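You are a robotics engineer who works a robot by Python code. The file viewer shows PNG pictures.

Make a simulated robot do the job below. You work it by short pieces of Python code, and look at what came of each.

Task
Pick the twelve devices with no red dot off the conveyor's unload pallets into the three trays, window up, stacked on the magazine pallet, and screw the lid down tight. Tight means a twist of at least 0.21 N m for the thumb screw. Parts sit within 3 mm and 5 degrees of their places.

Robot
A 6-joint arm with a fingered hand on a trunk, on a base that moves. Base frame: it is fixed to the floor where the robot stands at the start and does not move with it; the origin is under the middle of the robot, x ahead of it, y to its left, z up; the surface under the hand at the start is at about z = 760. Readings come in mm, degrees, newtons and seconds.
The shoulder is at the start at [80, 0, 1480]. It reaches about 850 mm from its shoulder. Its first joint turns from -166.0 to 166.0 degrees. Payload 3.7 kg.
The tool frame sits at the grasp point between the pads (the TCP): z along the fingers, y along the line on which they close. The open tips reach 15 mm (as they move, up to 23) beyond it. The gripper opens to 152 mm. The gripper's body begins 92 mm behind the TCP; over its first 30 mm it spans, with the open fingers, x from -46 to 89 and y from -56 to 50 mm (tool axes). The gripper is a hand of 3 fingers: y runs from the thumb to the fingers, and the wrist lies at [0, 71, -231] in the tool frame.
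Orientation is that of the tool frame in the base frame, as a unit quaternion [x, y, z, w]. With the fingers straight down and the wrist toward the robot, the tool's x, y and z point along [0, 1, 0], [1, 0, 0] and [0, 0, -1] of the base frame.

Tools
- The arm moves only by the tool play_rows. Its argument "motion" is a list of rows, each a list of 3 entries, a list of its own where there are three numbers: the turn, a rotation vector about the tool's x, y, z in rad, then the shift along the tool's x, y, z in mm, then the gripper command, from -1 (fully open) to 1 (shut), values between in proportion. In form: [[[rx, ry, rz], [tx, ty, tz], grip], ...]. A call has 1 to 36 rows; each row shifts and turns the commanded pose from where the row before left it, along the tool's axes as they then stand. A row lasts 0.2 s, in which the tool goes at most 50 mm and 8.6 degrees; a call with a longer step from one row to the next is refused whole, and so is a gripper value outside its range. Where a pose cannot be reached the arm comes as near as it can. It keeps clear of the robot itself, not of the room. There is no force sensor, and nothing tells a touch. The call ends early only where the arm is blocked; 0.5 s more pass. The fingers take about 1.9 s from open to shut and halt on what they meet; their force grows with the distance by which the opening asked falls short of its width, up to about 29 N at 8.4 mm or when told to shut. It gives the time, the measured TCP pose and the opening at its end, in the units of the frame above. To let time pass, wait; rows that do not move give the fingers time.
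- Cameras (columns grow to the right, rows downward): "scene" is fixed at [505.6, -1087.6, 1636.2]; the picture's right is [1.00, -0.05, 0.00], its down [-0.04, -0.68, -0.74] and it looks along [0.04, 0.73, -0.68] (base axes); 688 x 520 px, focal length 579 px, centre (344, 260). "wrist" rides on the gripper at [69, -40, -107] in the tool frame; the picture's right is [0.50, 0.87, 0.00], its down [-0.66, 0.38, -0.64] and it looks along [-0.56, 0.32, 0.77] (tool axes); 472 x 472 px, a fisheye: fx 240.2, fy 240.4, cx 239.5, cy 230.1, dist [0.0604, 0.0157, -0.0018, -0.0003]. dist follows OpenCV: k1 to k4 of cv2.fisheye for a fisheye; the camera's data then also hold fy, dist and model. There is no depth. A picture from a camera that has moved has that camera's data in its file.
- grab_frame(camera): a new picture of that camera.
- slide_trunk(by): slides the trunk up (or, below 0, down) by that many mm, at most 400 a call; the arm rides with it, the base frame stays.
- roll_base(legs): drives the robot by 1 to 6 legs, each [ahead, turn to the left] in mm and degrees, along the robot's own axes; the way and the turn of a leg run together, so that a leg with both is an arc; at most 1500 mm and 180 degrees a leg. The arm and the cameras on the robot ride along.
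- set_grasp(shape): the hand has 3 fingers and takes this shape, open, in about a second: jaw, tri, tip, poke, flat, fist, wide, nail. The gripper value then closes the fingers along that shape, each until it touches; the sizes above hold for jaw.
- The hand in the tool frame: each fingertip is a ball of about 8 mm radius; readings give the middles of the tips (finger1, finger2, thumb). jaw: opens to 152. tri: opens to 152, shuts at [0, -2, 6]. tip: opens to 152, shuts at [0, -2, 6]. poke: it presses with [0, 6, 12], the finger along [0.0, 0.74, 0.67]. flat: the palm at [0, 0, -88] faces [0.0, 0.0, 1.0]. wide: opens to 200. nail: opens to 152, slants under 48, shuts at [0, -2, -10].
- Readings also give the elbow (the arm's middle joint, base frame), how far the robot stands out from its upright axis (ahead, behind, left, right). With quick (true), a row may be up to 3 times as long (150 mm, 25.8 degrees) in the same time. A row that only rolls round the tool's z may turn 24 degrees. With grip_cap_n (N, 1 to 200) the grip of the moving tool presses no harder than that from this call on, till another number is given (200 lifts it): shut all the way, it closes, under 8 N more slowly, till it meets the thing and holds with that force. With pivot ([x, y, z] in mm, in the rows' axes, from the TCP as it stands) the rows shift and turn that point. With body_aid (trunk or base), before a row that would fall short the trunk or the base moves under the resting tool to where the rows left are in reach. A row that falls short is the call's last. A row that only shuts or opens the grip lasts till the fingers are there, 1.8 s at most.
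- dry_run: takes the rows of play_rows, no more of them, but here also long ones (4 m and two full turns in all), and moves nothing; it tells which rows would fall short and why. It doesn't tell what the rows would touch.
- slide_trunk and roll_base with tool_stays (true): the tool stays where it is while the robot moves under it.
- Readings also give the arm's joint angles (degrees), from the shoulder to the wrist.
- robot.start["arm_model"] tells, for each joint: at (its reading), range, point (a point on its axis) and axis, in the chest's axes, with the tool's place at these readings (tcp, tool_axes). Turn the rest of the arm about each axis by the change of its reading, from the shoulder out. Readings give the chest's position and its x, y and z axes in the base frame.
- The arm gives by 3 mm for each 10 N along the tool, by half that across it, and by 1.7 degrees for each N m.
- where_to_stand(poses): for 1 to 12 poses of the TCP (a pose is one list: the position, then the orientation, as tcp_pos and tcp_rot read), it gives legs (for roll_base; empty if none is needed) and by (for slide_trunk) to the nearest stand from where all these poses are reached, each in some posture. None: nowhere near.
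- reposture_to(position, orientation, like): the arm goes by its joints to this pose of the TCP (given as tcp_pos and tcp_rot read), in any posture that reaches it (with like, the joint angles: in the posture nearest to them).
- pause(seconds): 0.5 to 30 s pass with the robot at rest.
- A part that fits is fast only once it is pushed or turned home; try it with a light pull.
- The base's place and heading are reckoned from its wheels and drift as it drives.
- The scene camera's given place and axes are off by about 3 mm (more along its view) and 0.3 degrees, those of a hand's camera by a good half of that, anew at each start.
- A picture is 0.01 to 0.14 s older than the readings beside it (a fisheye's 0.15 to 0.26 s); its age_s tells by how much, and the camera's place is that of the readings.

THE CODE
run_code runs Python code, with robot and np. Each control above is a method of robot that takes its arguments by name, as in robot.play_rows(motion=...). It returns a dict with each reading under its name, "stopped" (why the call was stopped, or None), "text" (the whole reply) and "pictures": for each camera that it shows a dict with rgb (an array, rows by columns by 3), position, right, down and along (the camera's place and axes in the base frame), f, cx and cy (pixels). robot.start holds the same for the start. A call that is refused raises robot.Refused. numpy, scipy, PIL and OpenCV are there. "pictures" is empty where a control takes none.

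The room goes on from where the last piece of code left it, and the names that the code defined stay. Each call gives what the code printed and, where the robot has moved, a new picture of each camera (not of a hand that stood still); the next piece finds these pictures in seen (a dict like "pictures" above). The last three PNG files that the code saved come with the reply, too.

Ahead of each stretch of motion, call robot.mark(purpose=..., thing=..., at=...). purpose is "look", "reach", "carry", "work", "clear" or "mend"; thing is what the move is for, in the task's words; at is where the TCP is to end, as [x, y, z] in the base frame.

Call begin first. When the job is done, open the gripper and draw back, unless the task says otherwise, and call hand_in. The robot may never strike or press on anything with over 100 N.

Request:
begin()

```text
The code runs in /workdir/runs/start0.
time_s: 0.0
tcp_pos: [257.9, -537.9, 1172.4]
tcp_rot: [0.707, 0.707, 0.001, -0.001]
finger_gap: 152.0
shape: jaw
fingertips: [[73.2, 42.2, 6.0], [-72.9, 42.4, 6.1], [-0.3, -84.0, 7.1]]
joint angles: [65.2, 67.6, 0.0, 34.6, -40.2, -115.2, -78.6]
elbow: [220.6, -297.4, 1381.3]
trunk travel left (down, up): [-840.0, 0.0]
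robot x, y, heading: [-0.9, 1.4, 0.1]
stands out: [384.0, 268.0, 304.0, 623.0]
chest position: [1.1, 0.8, 1479.5]
chest axes: [[1.0, 0.0, 0.0], [0.0, 1.0, 0.0002], [0.0, -0.0002, 1.0]]
at 0 s; pictures: scene, wrist
```

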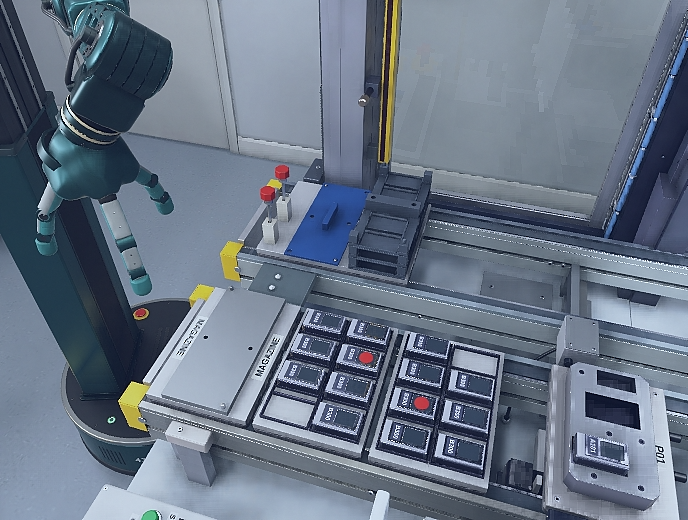

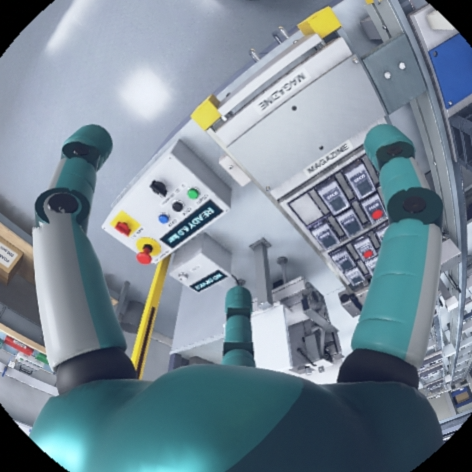

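```python
import numpy as np, cv2, os
from PIL import Image
print(os.getcwd())
for k,v in robot.start.items():
    if k not in('pictures','text'): print(k, v)
P=robot.start['pictures']
for c in P:
    print(c,{k:v for k,v in P[c].items() if k!='rgb'})
def crop(img,x0,y0,x1,y1,s,name):
    im=cv2.resize(np.ascontiguousarray(img[y0:y1,x0:x1]),None,fx=s,fy=s,interpolation=cv2.INTER_CUBIC)
    Image.fromarray(im).save(name)
S0=P['scene']
crop(S0['rgb'],230,140,450,310,5,'a.png')
crop(S0['rgb'],240,290,520,500,4,'b.png')
crop(S0['rgb'],110,260,330,450,5,'c.png')
```

```text
/workdir/runs/start0
stopped None
time_s 0.0
tcp_pos [257.9, -537.9, 1172.4]
tcp_rot [0.707, 0.707, 0.001, -0.001]
finger_gap 152.0
shape jaw
fingertips [[73.2, 42.2, 6.0], [-72.9, 42.4, 6.1], [-0.3, -84.0, 7.1]]
joint angles [65.2, 67.6, 0.0, 34.6, -40.2, -115.2, -78.6]
elbow [220.6, -297.4, 1381.3]
trunk travel left (down, up) [-840.0, 0.0]
robot x, y, heading [-0.9, 1.4, 0.1]
stands out [384.0, 268.0, 304.0, 623.0]
chest position [1.1, 0.8, 1479.5]
chest axes [[1.0, 0.0, 0.0], [0.0, 1.0, 0.0002], [0.0, -0.0002, 1.0]]
arm_model {'at': [65.18, 67.64, 0.0, 34.58, -40.18, -115.17, -78.64], 'range': [[-164.0, 164.0], [-66.0, 124.0], [0.0, 0.0], [2.0, 147.0], [-164.0, 164.0], [-115.0, 55.0], [-172.0, 172.0]], 'point': [[80.0, 0.3, 98.3], [80.0, 0.3, 0.1], [119.8, -85.7, -38.9], [218.1, -298.3, -97.3], [255.6, -379.3, -113.8], [328.6, -537.2, -76.1], [283.6, -537.2, -129.7]], 'axis': [[0.0, -0.0002, -1.0], [-0.9076, -0.4198, 0.0001], [0.0, 0.0, 0.0], [-0.9076, -0.4198, 0.0001], [0.4103, -0.887, 0.2119], [-0.7508, -0.1967, 0.6306], [-0.643, -0.001, -0.7659]], 'slides': [False, False, False, False, False, False, False], 'tcp': [257.8, -537.4, -306.6], 'tool_axes': [[-0.0003, 1.0, -0.001], [1.0, 0.0003, -0.0003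], [-0.0003, -0.001, -1.0]]}
scene {'position': array([  505.6, -1087.6,  1636.2]), 'right': array([ 0.9986, -0.052 ,  0.    ]), 'down': array([-0.0353, -0.6769, -0.7352]), 'along': array([ 0.0383,  0.7342, -0.6778]), 'f': 579.3, 'cx': 344.0, 'cy': 260.0, 'age_s': 0.107}
wrist {'position': array([ 217.9, -470.5, 1279.8]), 'right': array([ 0.8651,  0.5017, -0.001 ]), 'down': array([ 0.3845, -0.6617,  0.6437]), 'along': array([ 0.3223, -0.5572, -0.7654]), 'f': 240.2, 'cx': 239.5, 'cy': 230.1, 'fy': 240.4, 'dist': array([ 0.0604,  0.0157, -0.0018, -0.0003]), 'model': 'fisheye', 'age_s': 0.169}
at 0 s; pictures: a.png, b.png, c.png
```

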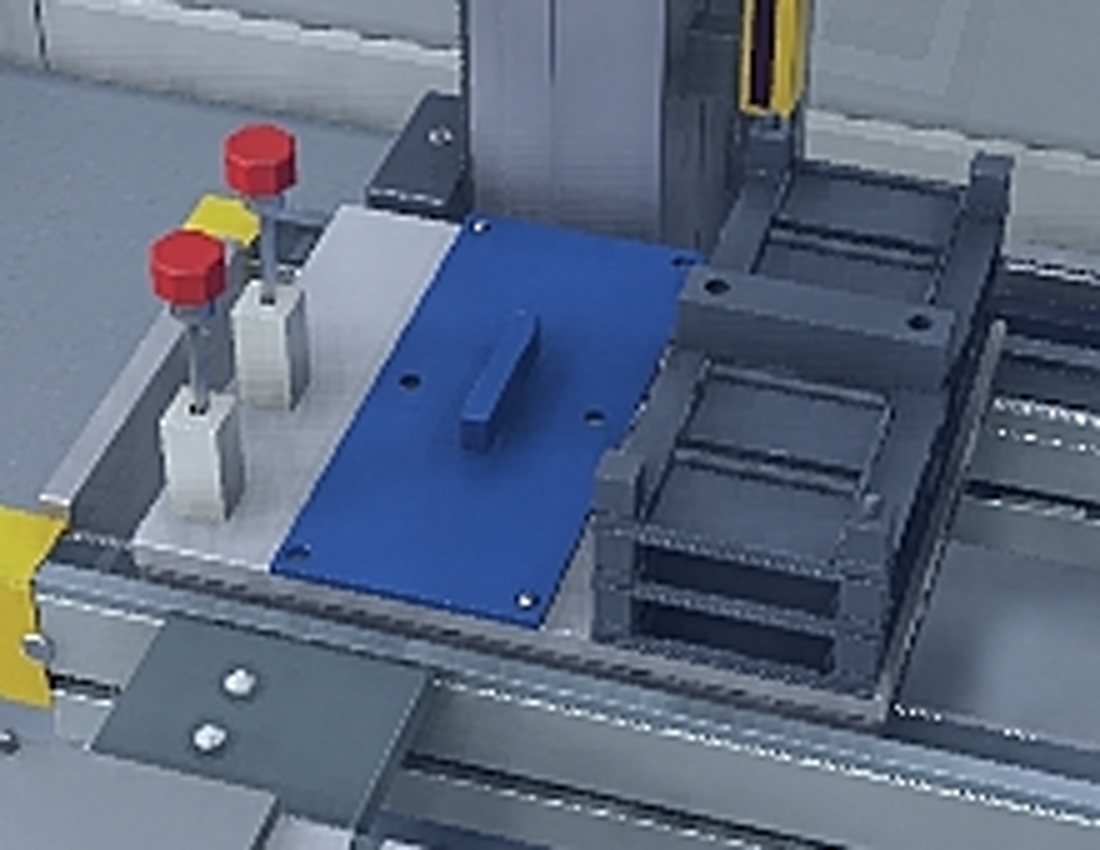

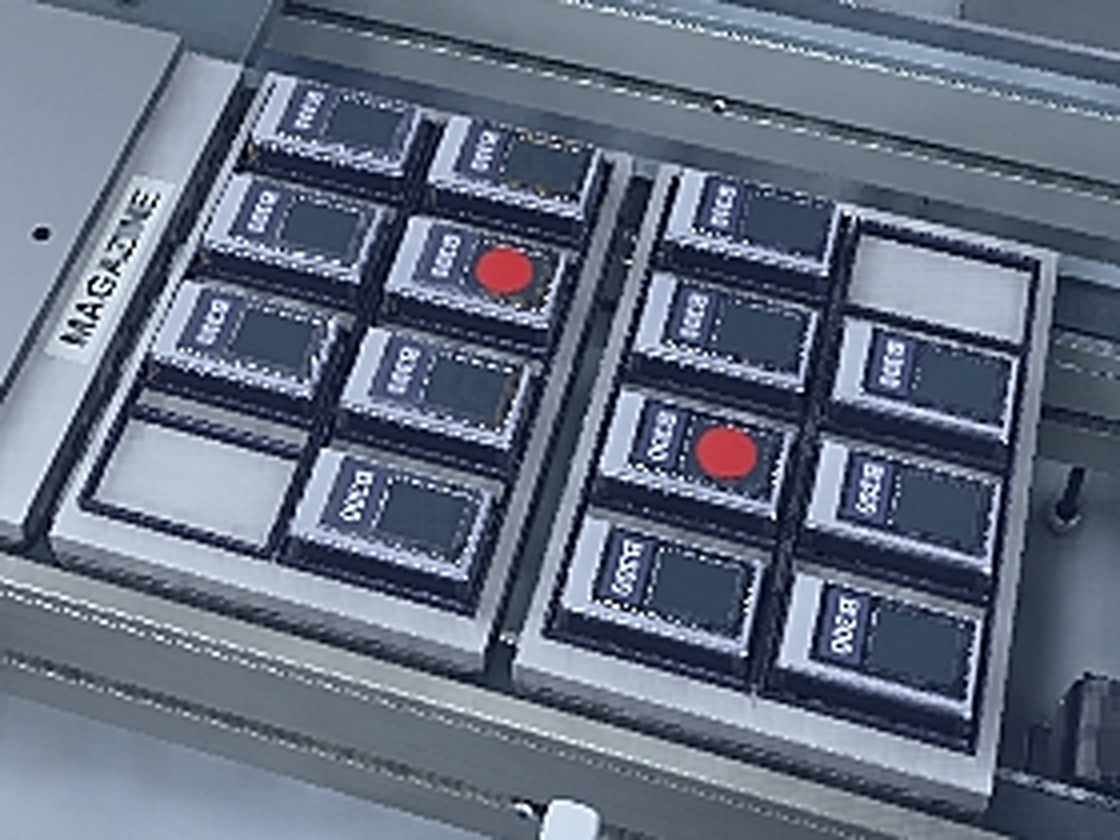

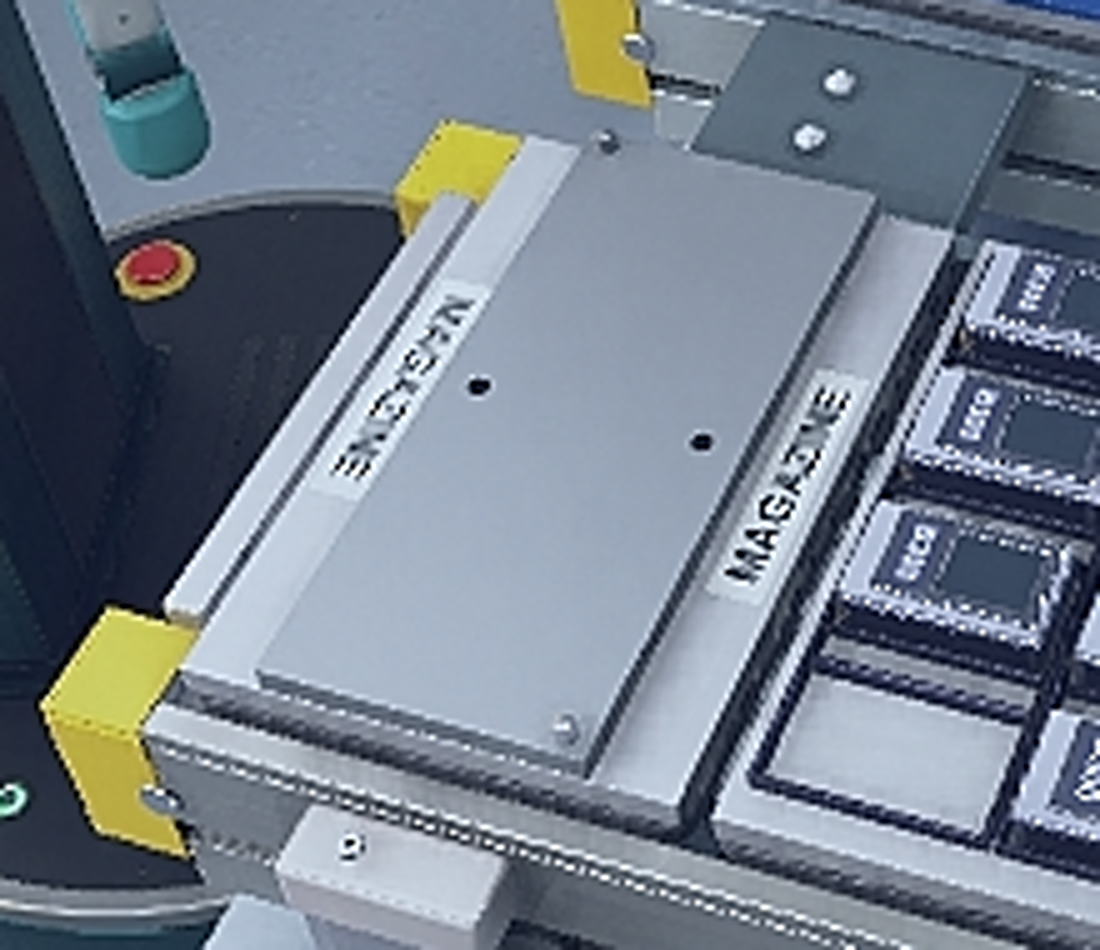

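```python
W0=P['wrist']
crop(W0['rgb'],180,0,472,310,4,'a.png')
crop(S0['rgb'],335,155,445,290,9,'b.png')
crop(S0['rgb'],0,0,688,520,2,'c.png')
```

```text
at 0 s; pictures: a.png, b.png, c.png
```

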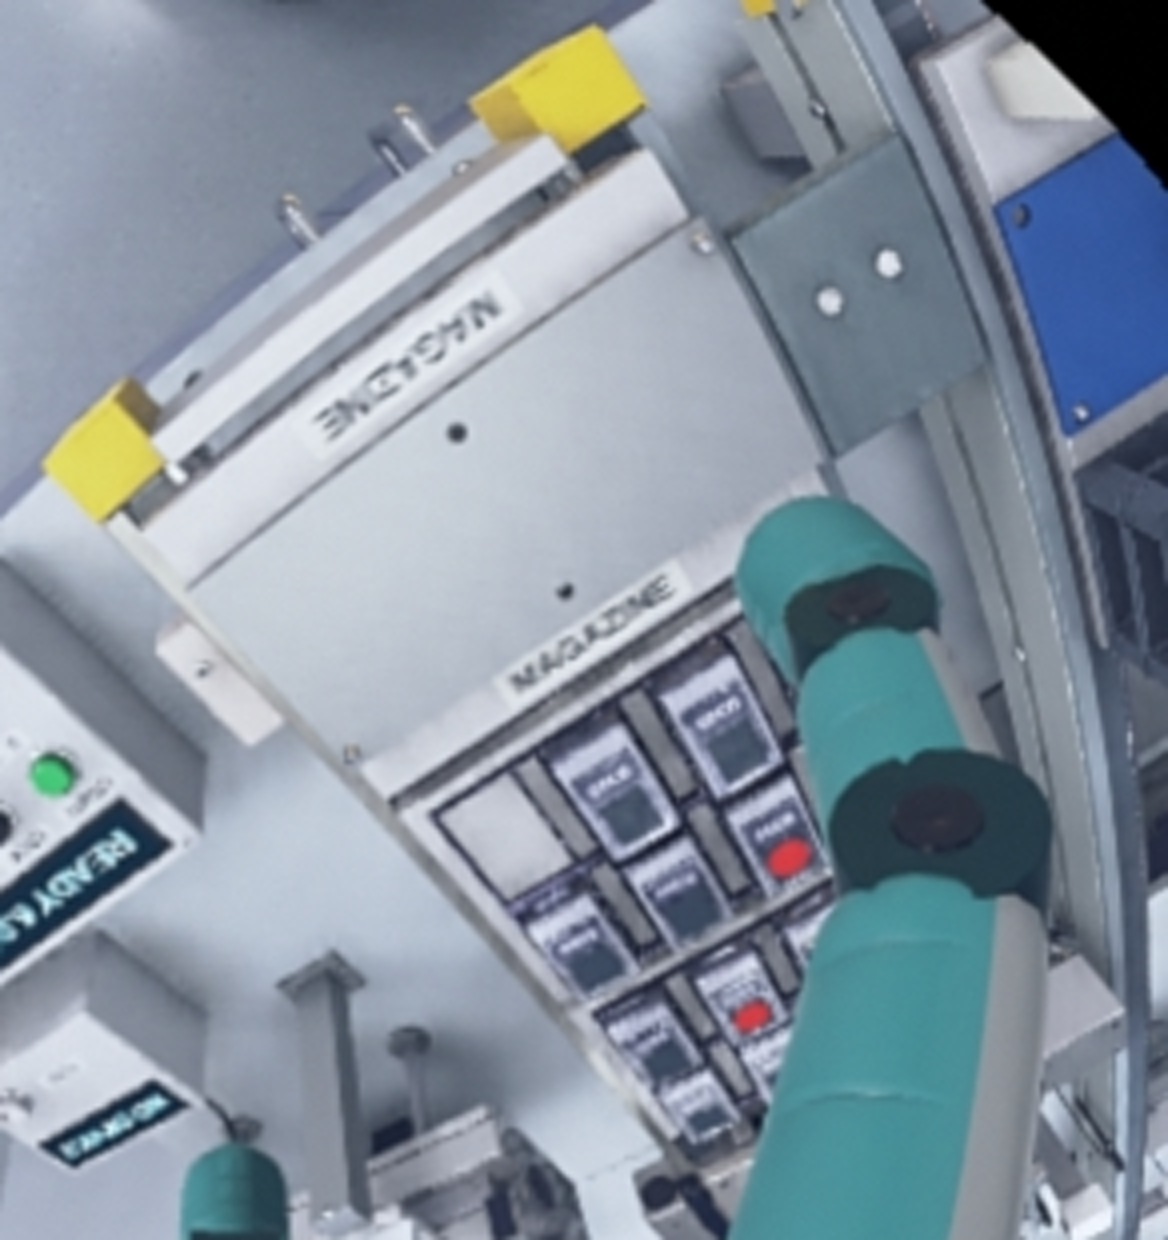

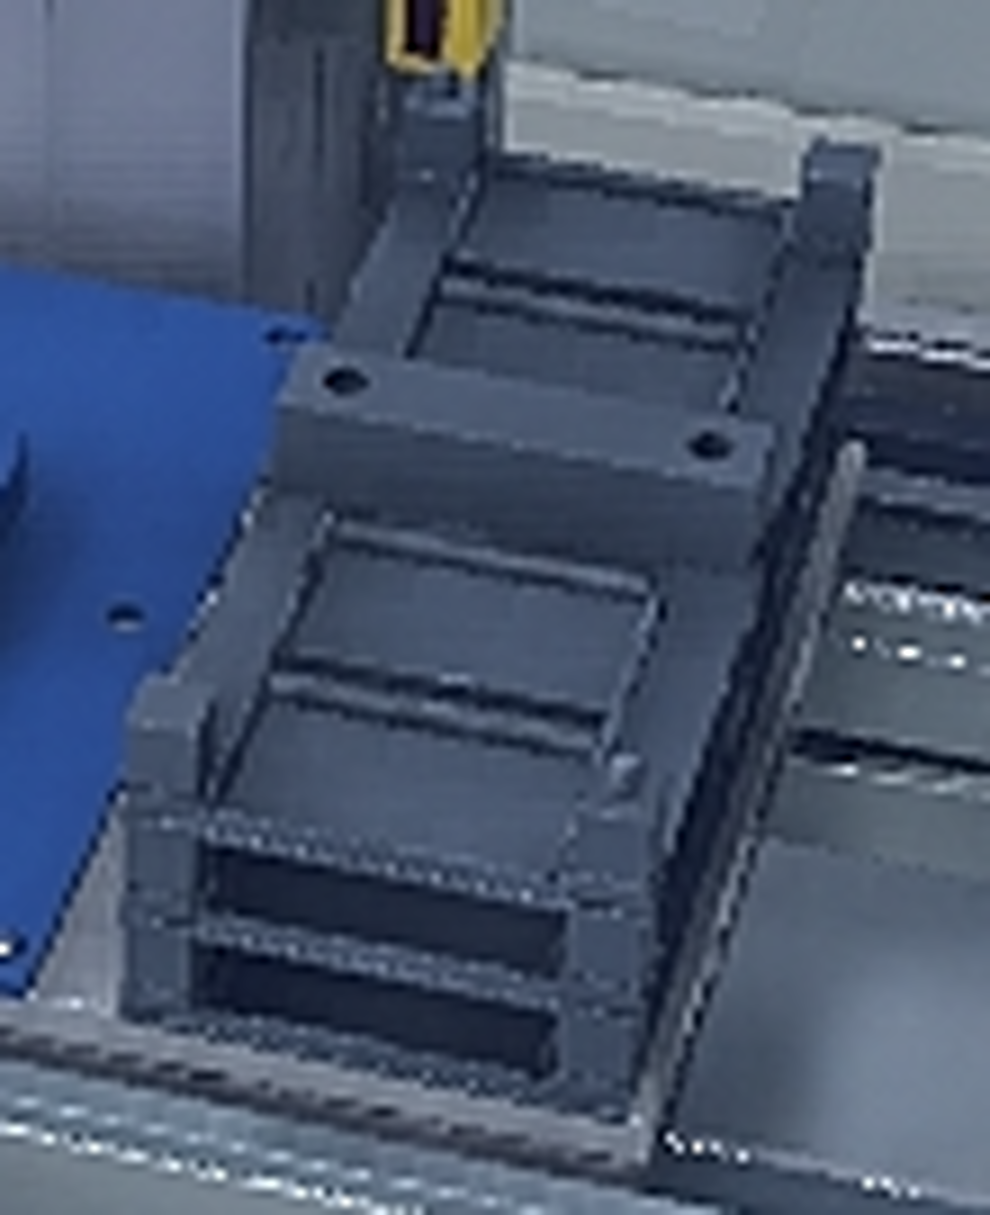

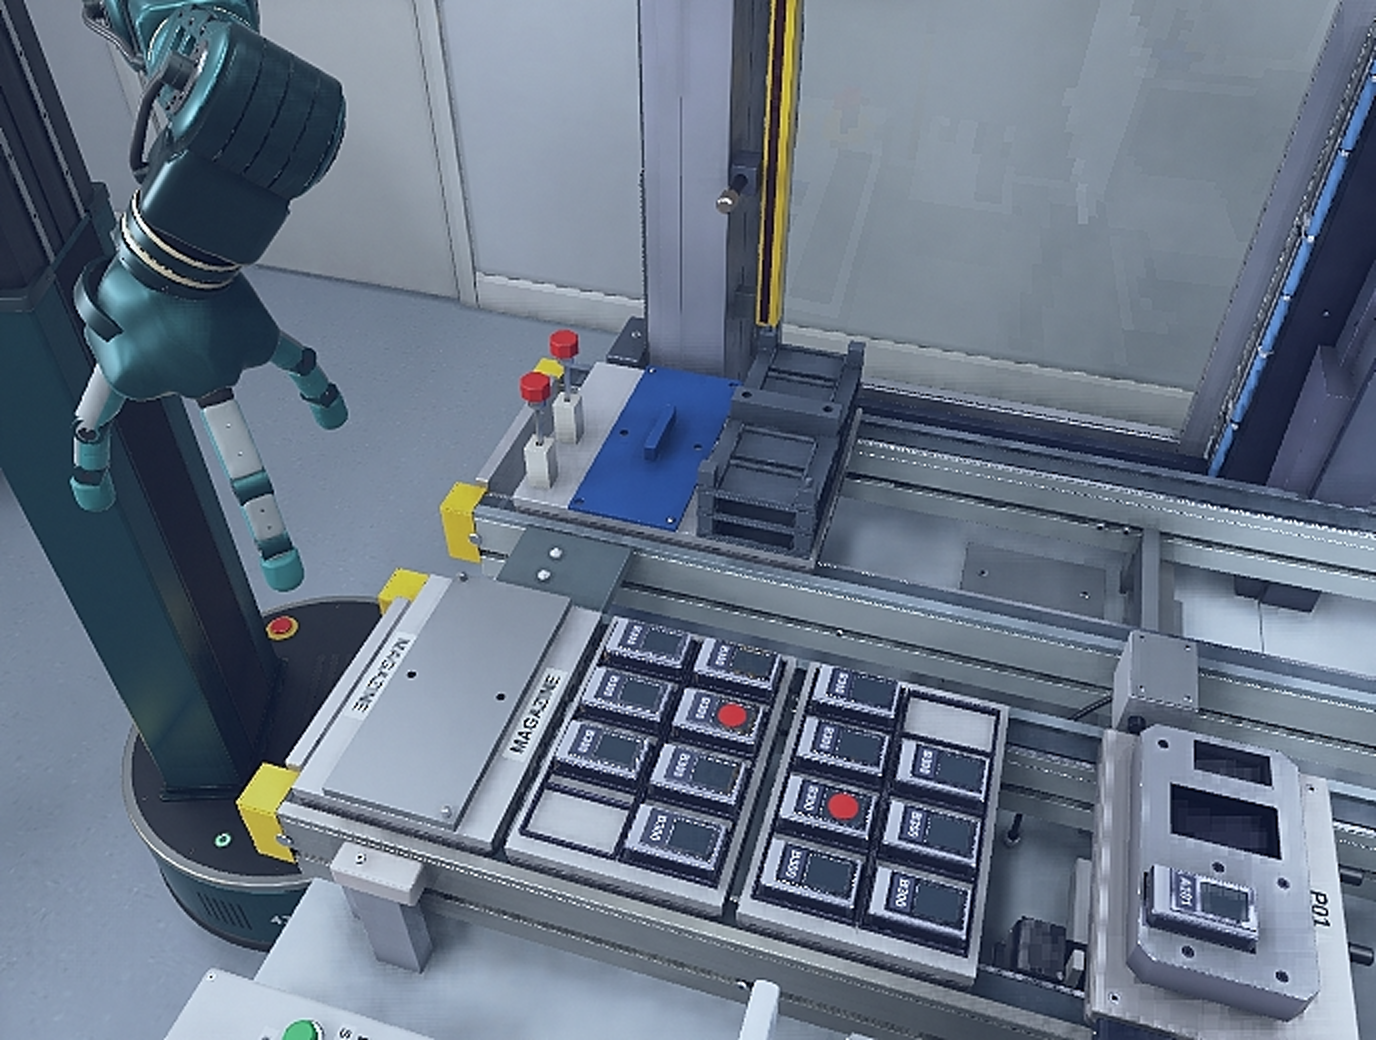

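```python
from scipy.spatial.transform import Rotation as Rot
np.set_printoptions(precision=2,suppress=True,linewidth=160)
def camR(c): return np.array([c['right'],c['down'],c['along']],float).T
def ray(c,u,v):
    if c.get('model')=='fisheye':
        x=(u-c['cx'])/c['f']; y=(v-c['cy'])/c['fy']; td=np.hypot(x,y); k=c['dist']; t=td
        for _ in range(20):
            t2=t*t; t-= (t*(1+k[0]*t2+k[1]*t2**2+k[2]*t2**3+k[3]*t2**4)-td)/(1+3*k[0]*t2+5*k[1]*t2**2+7*k[2]*t2**3+9*k[3]*t2**4)
        d=np.array([np.sin(t)*x/max(td,1e-9),np.sin(t)*y/max(td,1e-9),np.cos(t)])
    else:
        d=np.array([(u-c['cx'])/c['f'],(v-c['cy'])/c['f'],1.])
    d=camR(c)@d
    return np.array(c['position'],float),d/np.linalg.norm(d)
def proj(c,X):
    X=np.asarray(X,float); q=(X-np.array(c['position']))@camR(c)
    if c.get('model')=='fisheye':
        r=np.hypot(q[...,0],q[...,1]); t=np.arctan2(r,q[...,2]); k=c['dist']; t2=t*t
        td=t*(1+k[0]*t2+k[1]*t2**2+k[2]*t2**3+k[3]*t2**4); r=np.maximum(r,1e-9)
        return np.stack([c['cx']+c['f']*td*q[...,0]/r,c['cy']+c['fy']*td*q[...,1]/r],-1)
    return np.stack([c['cx']+c['f']*q[...,0]/q[...,2],c['cy']+c['f']*q[...,1]/q[...,2]],-1)
def onz(c,u,v,z):
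    o,d=ray(c,u,v); return o+d*(z-o[2])/d[2]
def tri(obs):
    A=np.zeros((3,3));b=np.zeros(3);rs=[]
    for c,u,v in obs:
        o,d=ray(c,u,v);M=np.eye(3)-np.outer(d,d);A+=M;b+=M@o;rs.append((o,M))
    X=np.linalg.solve(A,b)
    return X,np.array([np.linalg.norm(M@(X-o)) for o,M in rs])
def uc(x,y,x0,y0,s): return (x0+(x+.5)/s-.5,y0+(y+.5)/s-.5)
sc=lambda x,y:uc(x,y,110,260,5); sb=lambda x,y:uc(x,y,240,290,4); sa=lambda x,y:uc(x,y,230,140,5); wa=lambda x,y:uc(x,y,180,0,4)
pairs={'holeL':(sc(479,385),wa(457,432)),'holeR':(sc(701,441),wa(565,591)),'pinFar':(sc(608,140),wa(702,242)),'pinNear':(sc(566,726),wa(351,754)),
'bolt1':(sc(838,81),wa(888,263)),'bolt2':(sc(808,136),wa(830,300)),'red1':(sb(504,271),wa(789,858)),'red2':(sb(725,453),wa(752,1017)),
'lidhole':(sa(297,552),wa(1020,214)),'lidpin':(sa(526,600),wa(1081,412))}
for k,(a,b) in pairs.items():
    print(k,*tri([(S0,*a),(W0,*b)]))
```

```text
holeL [ 318.4  -490.35  931.31] [0.63 0.63]
holeR [ 389.81 -516.42  931.59] [0.32 0.32]
pinFar [ 349.38 -384.98  932.28] [0.58 0.58]
pinNear [ 358.57 -619.56  934.97] [1.16 1.16]
bolt1 [ 424.26 -333.4   906.91] [0.03 0.03]
bolt2 [ 414.47 -360.96  906.89] [0.2 0.2]
red1 [ 566.17 -551.19  941.53] [0.29 0.29]
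red2 [ 636.93 -634.33  941.86] [0.43 0.43]
lidhole [ 445.77 -285.5   925.44] [0.2 0.2]
lidpin [ 529.3  -315.81  925.83] [0.29 0.29]
at 0 s; pictures: none, as the robot has not moved
```

```python
TH=np.radians(-20.0); O=np.array([354.1,-503.4,0.])
def setframe(o,th):
    global O,TH,U,V,RC
    O=np.array([o[0],o[1],0.]);TH=th;U=np.array([np.cos(th),np.sin(th),0]);V=np.array([-np.sin(th),np.cos(th),0]);RC=np.array([U,V,[0,0,1]]).T
setframe(O,TH)
def B(u,v=None,z=None):
    p=np.asarray(u,float) if v is None else np.array([u,v,z],float)
    return O+p@RC.T
def C(X): return (np.asarray(X,float)-O)@RC
def ortho(c,u0,u1,v0,v1,z,s=4,name=None,grid=20,gain=1.0,marks=()):
    us=u0+(np.arange(int((u1-u0)*s))+.5)/s; vs=v1-(np.arange(int((v1-v0)*s))+.5)/s
    uu,vv=np.meshgrid(us,vs); p=proj(c,B(np.stack([uu,vv,np.full_like(uu,z)],-1))).astype(np.float32)
    im=cv2.remap(np.ascontiguousarray(c['rgb']),p[...,0],p[...,1],cv2.INTER_CUBIC)
    im=np.clip(im.astype(float)*gain,0,255).astype(np.uint8)
    if grid:
        for u in range(int(np.ceil(u0/grid))*grid,int(u1),grid):
            x=int((u-u0)*s); cv2.line(im,(x,0),(x,8),(255,255,0),1); cv2.putText(im,str(u),(x-12,20),0,0.4,(255,255,0),1)
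            for v in range(int(np.ceil(v0/grid))*grid,int(v1),grid):
                y=int((v1-v)*s); cv2.circle(im,(x,y),1,(255,255,0),-1)
        for v in range(int(np.ceil(v0/grid))*grid,int(v1),grid):
            y=int((v1-v)*s); cv2.line(im,(0,y),(8,y),(255,255,0),1); cv2.putText(im,str(v),(10,y+4),0,0.4,(255,255,0),1)
    for m in marks:
        cv2.drawMarker(im,(int((m[0]-u0)*s),int((v1-m[1])*s)),(0,255,0),cv2.MARKER_CROSS,12,1)
    if name: Image.fromarray(im).save(name)
    return im
for k,(a,b) in pairs.items(): print(k,C(tri([(S0,*a),(W0,*b)])[0]))
ortho(S0,-100,420,-150,150,941.5,2.7,'a.png')
ortho(S0,-100,250,200,520,926,3.5,'b.png');
ortho(S0,-100,100,-150,150,931.4,4,'c.png');
```

```text
holeL [-38.01   0.05 931.31]
holeR [ 38.01  -0.02 931.59]
pinFar [-44.93 109.66 932.28]
pinNear [  43.93 -107.62  934.97]
bolt1 [  7.79 183.75 906.91]
bolt2 [  8.01 154.5  906.89]
red1 [215.62  27.62 941.53]
red2 [310.56 -26.3  941.86]
lidhole [ 11.62 236.11 925.44]
lidpin [100.47 236.2  925.83]
at 0 s; pictures: a.png, b.png, c.png
```

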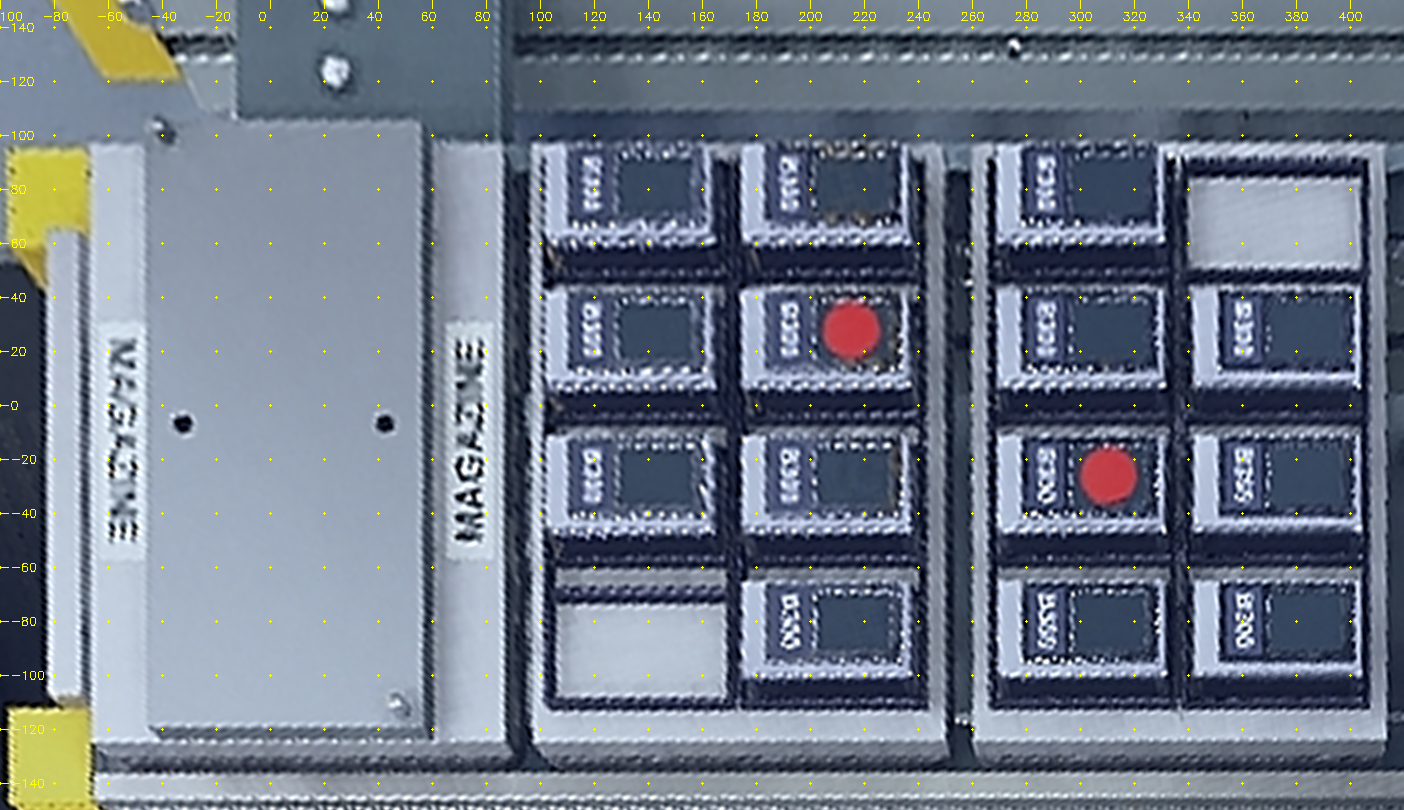

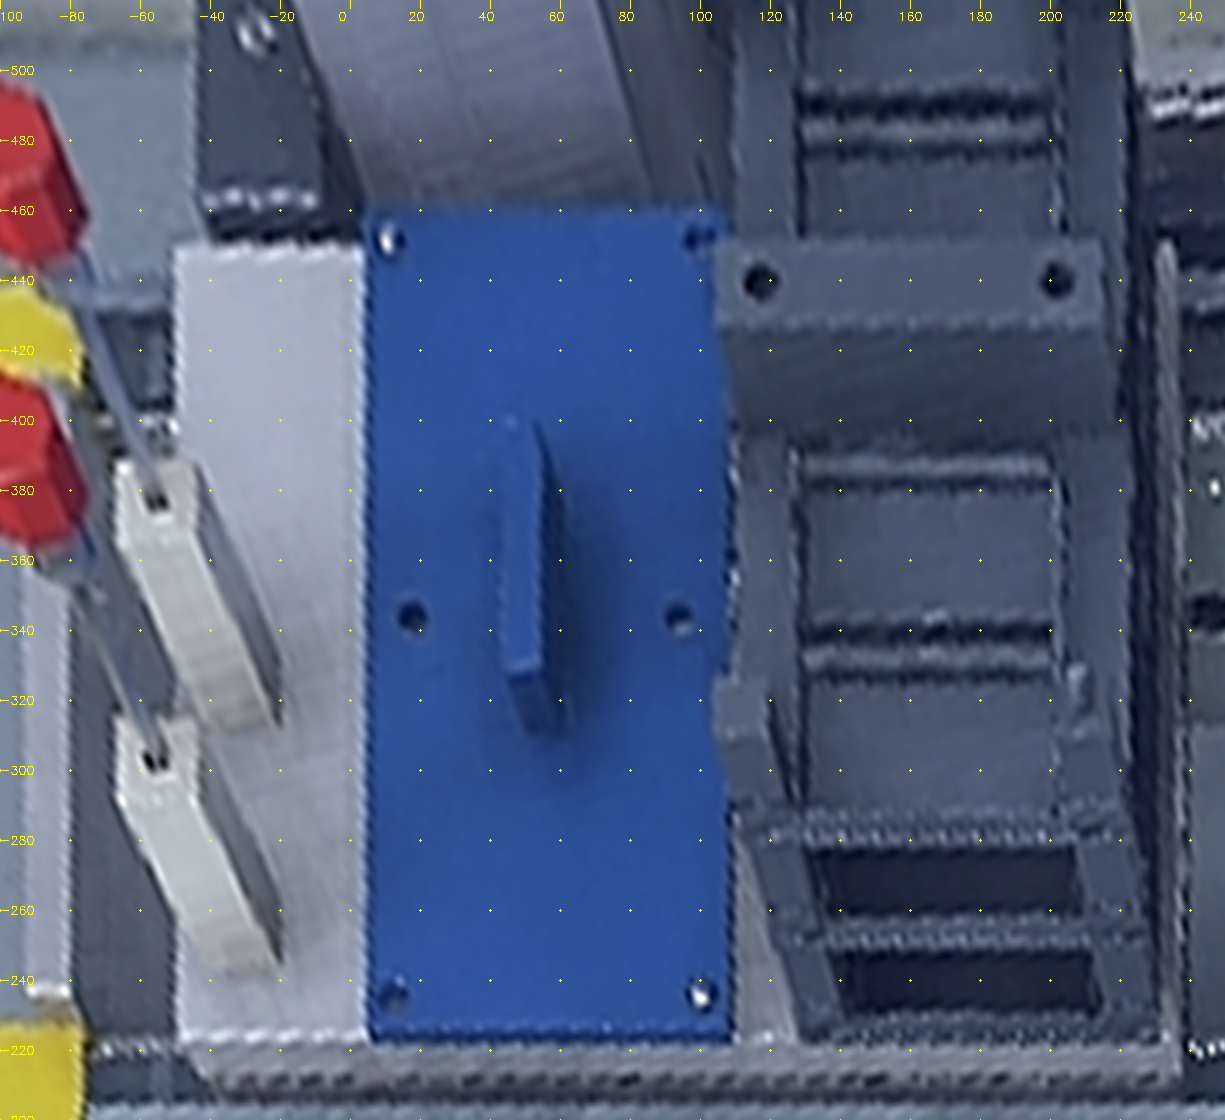

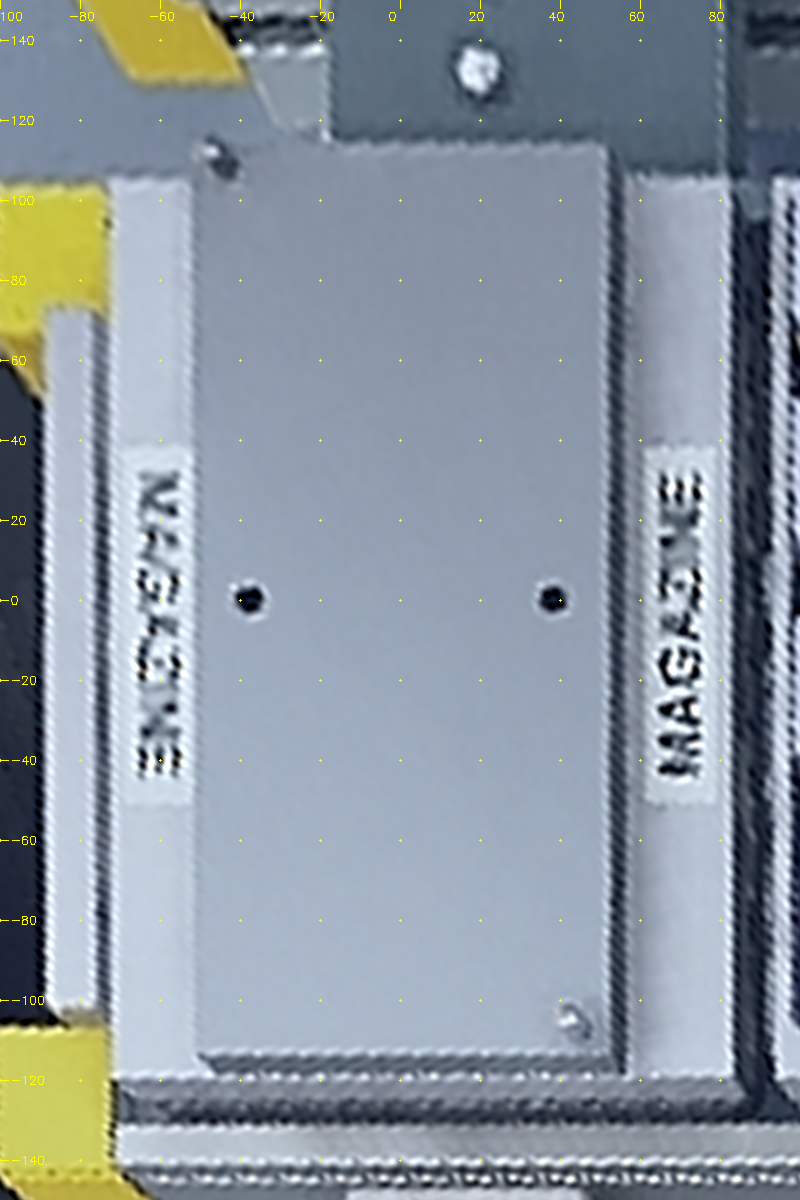

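```python
AM=robot.start['arm_model']
q0=np.array(AM['at']);JR=np.array(AM['range']);JP=np.array(AM['point']);JA=np.array(AM['axis'])
T0p=np.array(AM['tcp']);T0R=np.array(AM['tool_axes']).T
ACT=[0,1,3,4,5,6]
def rotm(a,t):
    a=a/np.linalg.norm(a);K=np.array([[0,-a[2],a[1]],[a[2],0,-a[0]],[-a[1],a[0],0]]);return np.eye(3)+np.sin(t)*K+(1-np.cos(t))*K@K
def fk(q,full=False):
    R=np.eye(3);t=np.zeros(3);ps=[];axs=[]
    for i in ACT:
        ps.append(R@JP[i]+t);axs.append(R@JA[i])
        Ri=rotm(JA[i],np.radians(q[i]-q0[i]));t=R@(JP[i]-Ri@JP[i])+t;R=R@Ri
    if full: return R@T0p+t,R@T0R,np.array(ps),np.array(axs)
    return R@T0p+t,R@T0R
def ik(p,R,q,it=60,lim=True):
    q=np.array(q,float)
    for _ in range(it):
        pp,RR,ps,axs=fk(q,True)
        e=np.r_[p-pp,200*Rot.from_matrix(R@RR.T).as_rotvec()]
        if np.linalg.norm(e)<0.05:break
        J=np.vstack([np.cross(axs,pp-ps).T,200*axs.T])
        dq=np.degrees(J.T@np.linalg.solve(J@J.T+25*np.eye(6),e))
        dq*=min(1,20/max(np.abs(dq).max(),1e-9))
        q[ACT]+=dq
        if lim:q=np.clip(q,JR[:,0],JR[:,1])
    return q,np.linalg.norm(e)
def Rdown(psi):  # psi: heading of tool y, degrees from U
    a=TH+np.radians(psi);y=np.array([np.cos(a),np.sin(a),0]);z=np.array([0,0,-1.]);return np.array([np.cross(y,z),y,z]).T
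def quat(R): return Rot.from_matrix(R).as_quat()
print('zero',fk(np.zeros(7),True))
print('robot in conv',C([0,0,0]))
for psi in(90,-90,0,180):
    poses=[list(B(*p))+list(quat(Rdown(psi))) for p in [(0,0,950),(372,-81,940),(372,27,940),(135,81,940),(178,344,990),(56,344,940)]]
    r=robot.where_to_stand(poses=[[float(x) for x in p] for p in poses]);print(psi,r['text'])
ortho(S0,-800,300,-500,700,0,1,'a.png',grid=100)
ortho(S0,-400,700,-500,700,760,1,'b.png',grid=100);
```

```text
zero (array([ 173.89,    0.13, -824.99]), array([[ 0.  ,  0.77,  0.64],
       [ 1.  , -0.  , -0.  ],
       [-0.  ,  0.64, -0.77]]), array([[  80.  ,    0.3 ,   98.3 ],
       [  79.98,    0.29,    0.1 ],
       [ 115.  ,    0.21, -341.21],
       [  79.96,    0.23, -424.95],
       [  79.94,    0.17, -602.95],
       [  79.88,    0.18, -672.93]]), array([[ 0., -0., -1.],
       [ 0., -1.,  0.],
       [ 0., -1.,  0.],
       [ 0., -0., -1.],
       [-0., -1.,  0.],
       [ 0., -0., -1.]]))
robot in conv [-504.92  351.93    0.  ]
90 legs: None
by: None
-90 legs: None
by: None
0 legs: None
by: None
180 legs: None
by: None
at 0 s; pictures: scene, wrist, a.png, b.png
```

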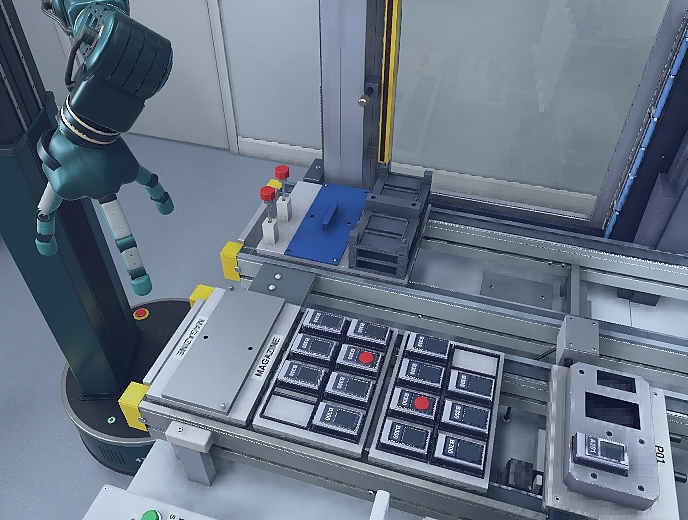

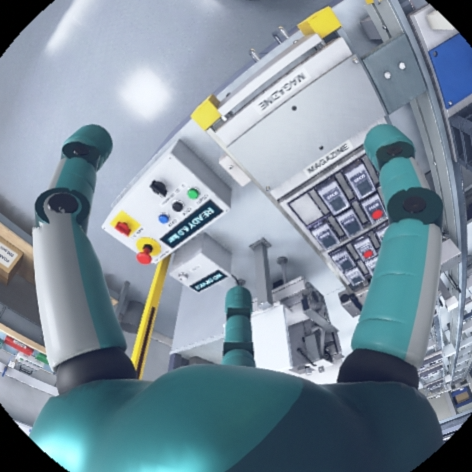

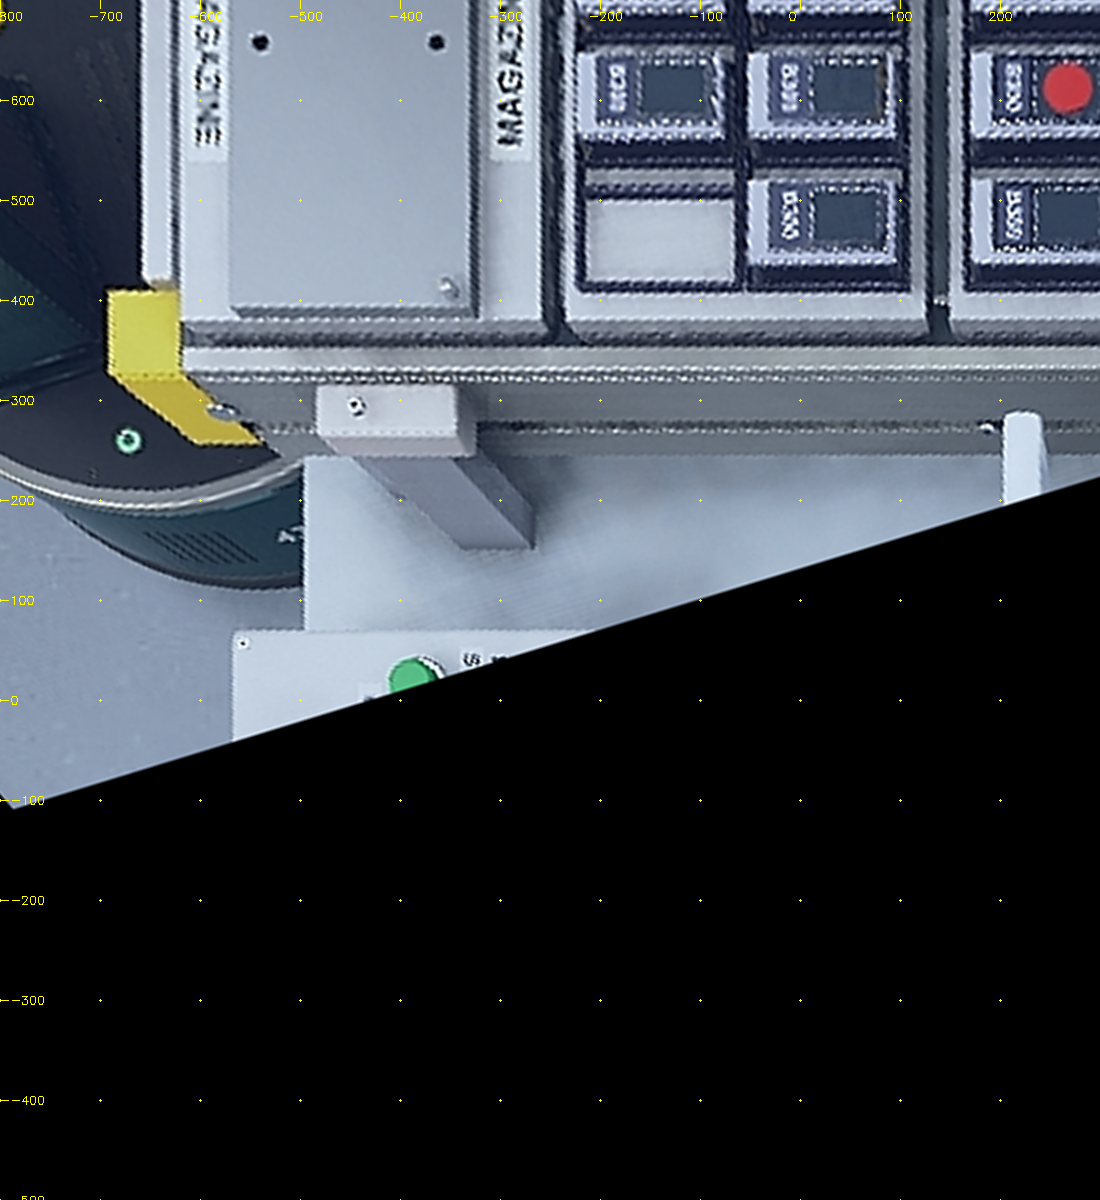

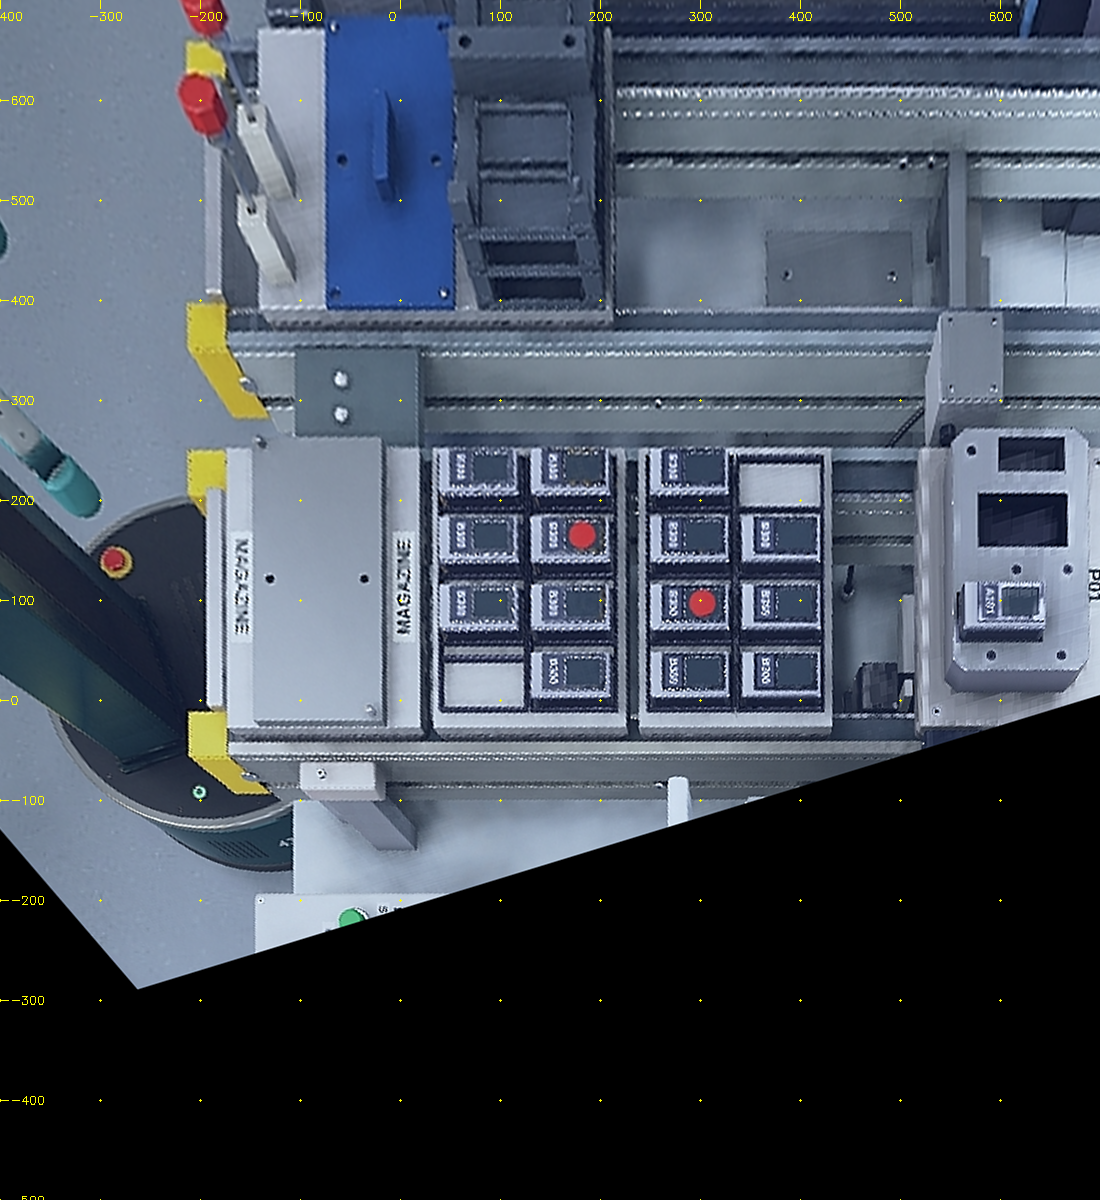

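```python
def grab(cam,n=1):
    acc=None
    for i in range(n):
        r=robot.grab_frame(camera=cam);c=dict(r['pictures'][cam])
        acc=c['rgb'].astype(float) if acc is None else acc+c['rgb']
    c['rgb']=np.clip(acc/n+.5,0,255).astype(np.uint8);c['t']=r.get('time_s')
    return c
S0=grab('scene',6);W0=grab('wrist',4);print(S0['t'],W0['t'])
crop(S0['rgb'],20,150,190,305,6,'a.png')
crop(S0['rgb'],380,320,660,500,5,'b.png')
ortho(W0,-900,900,-1100,600,760,0.7,'c.png',grid=100);
```

```text
None None
at 0 s; pictures: a.png, b.png, c.png
```

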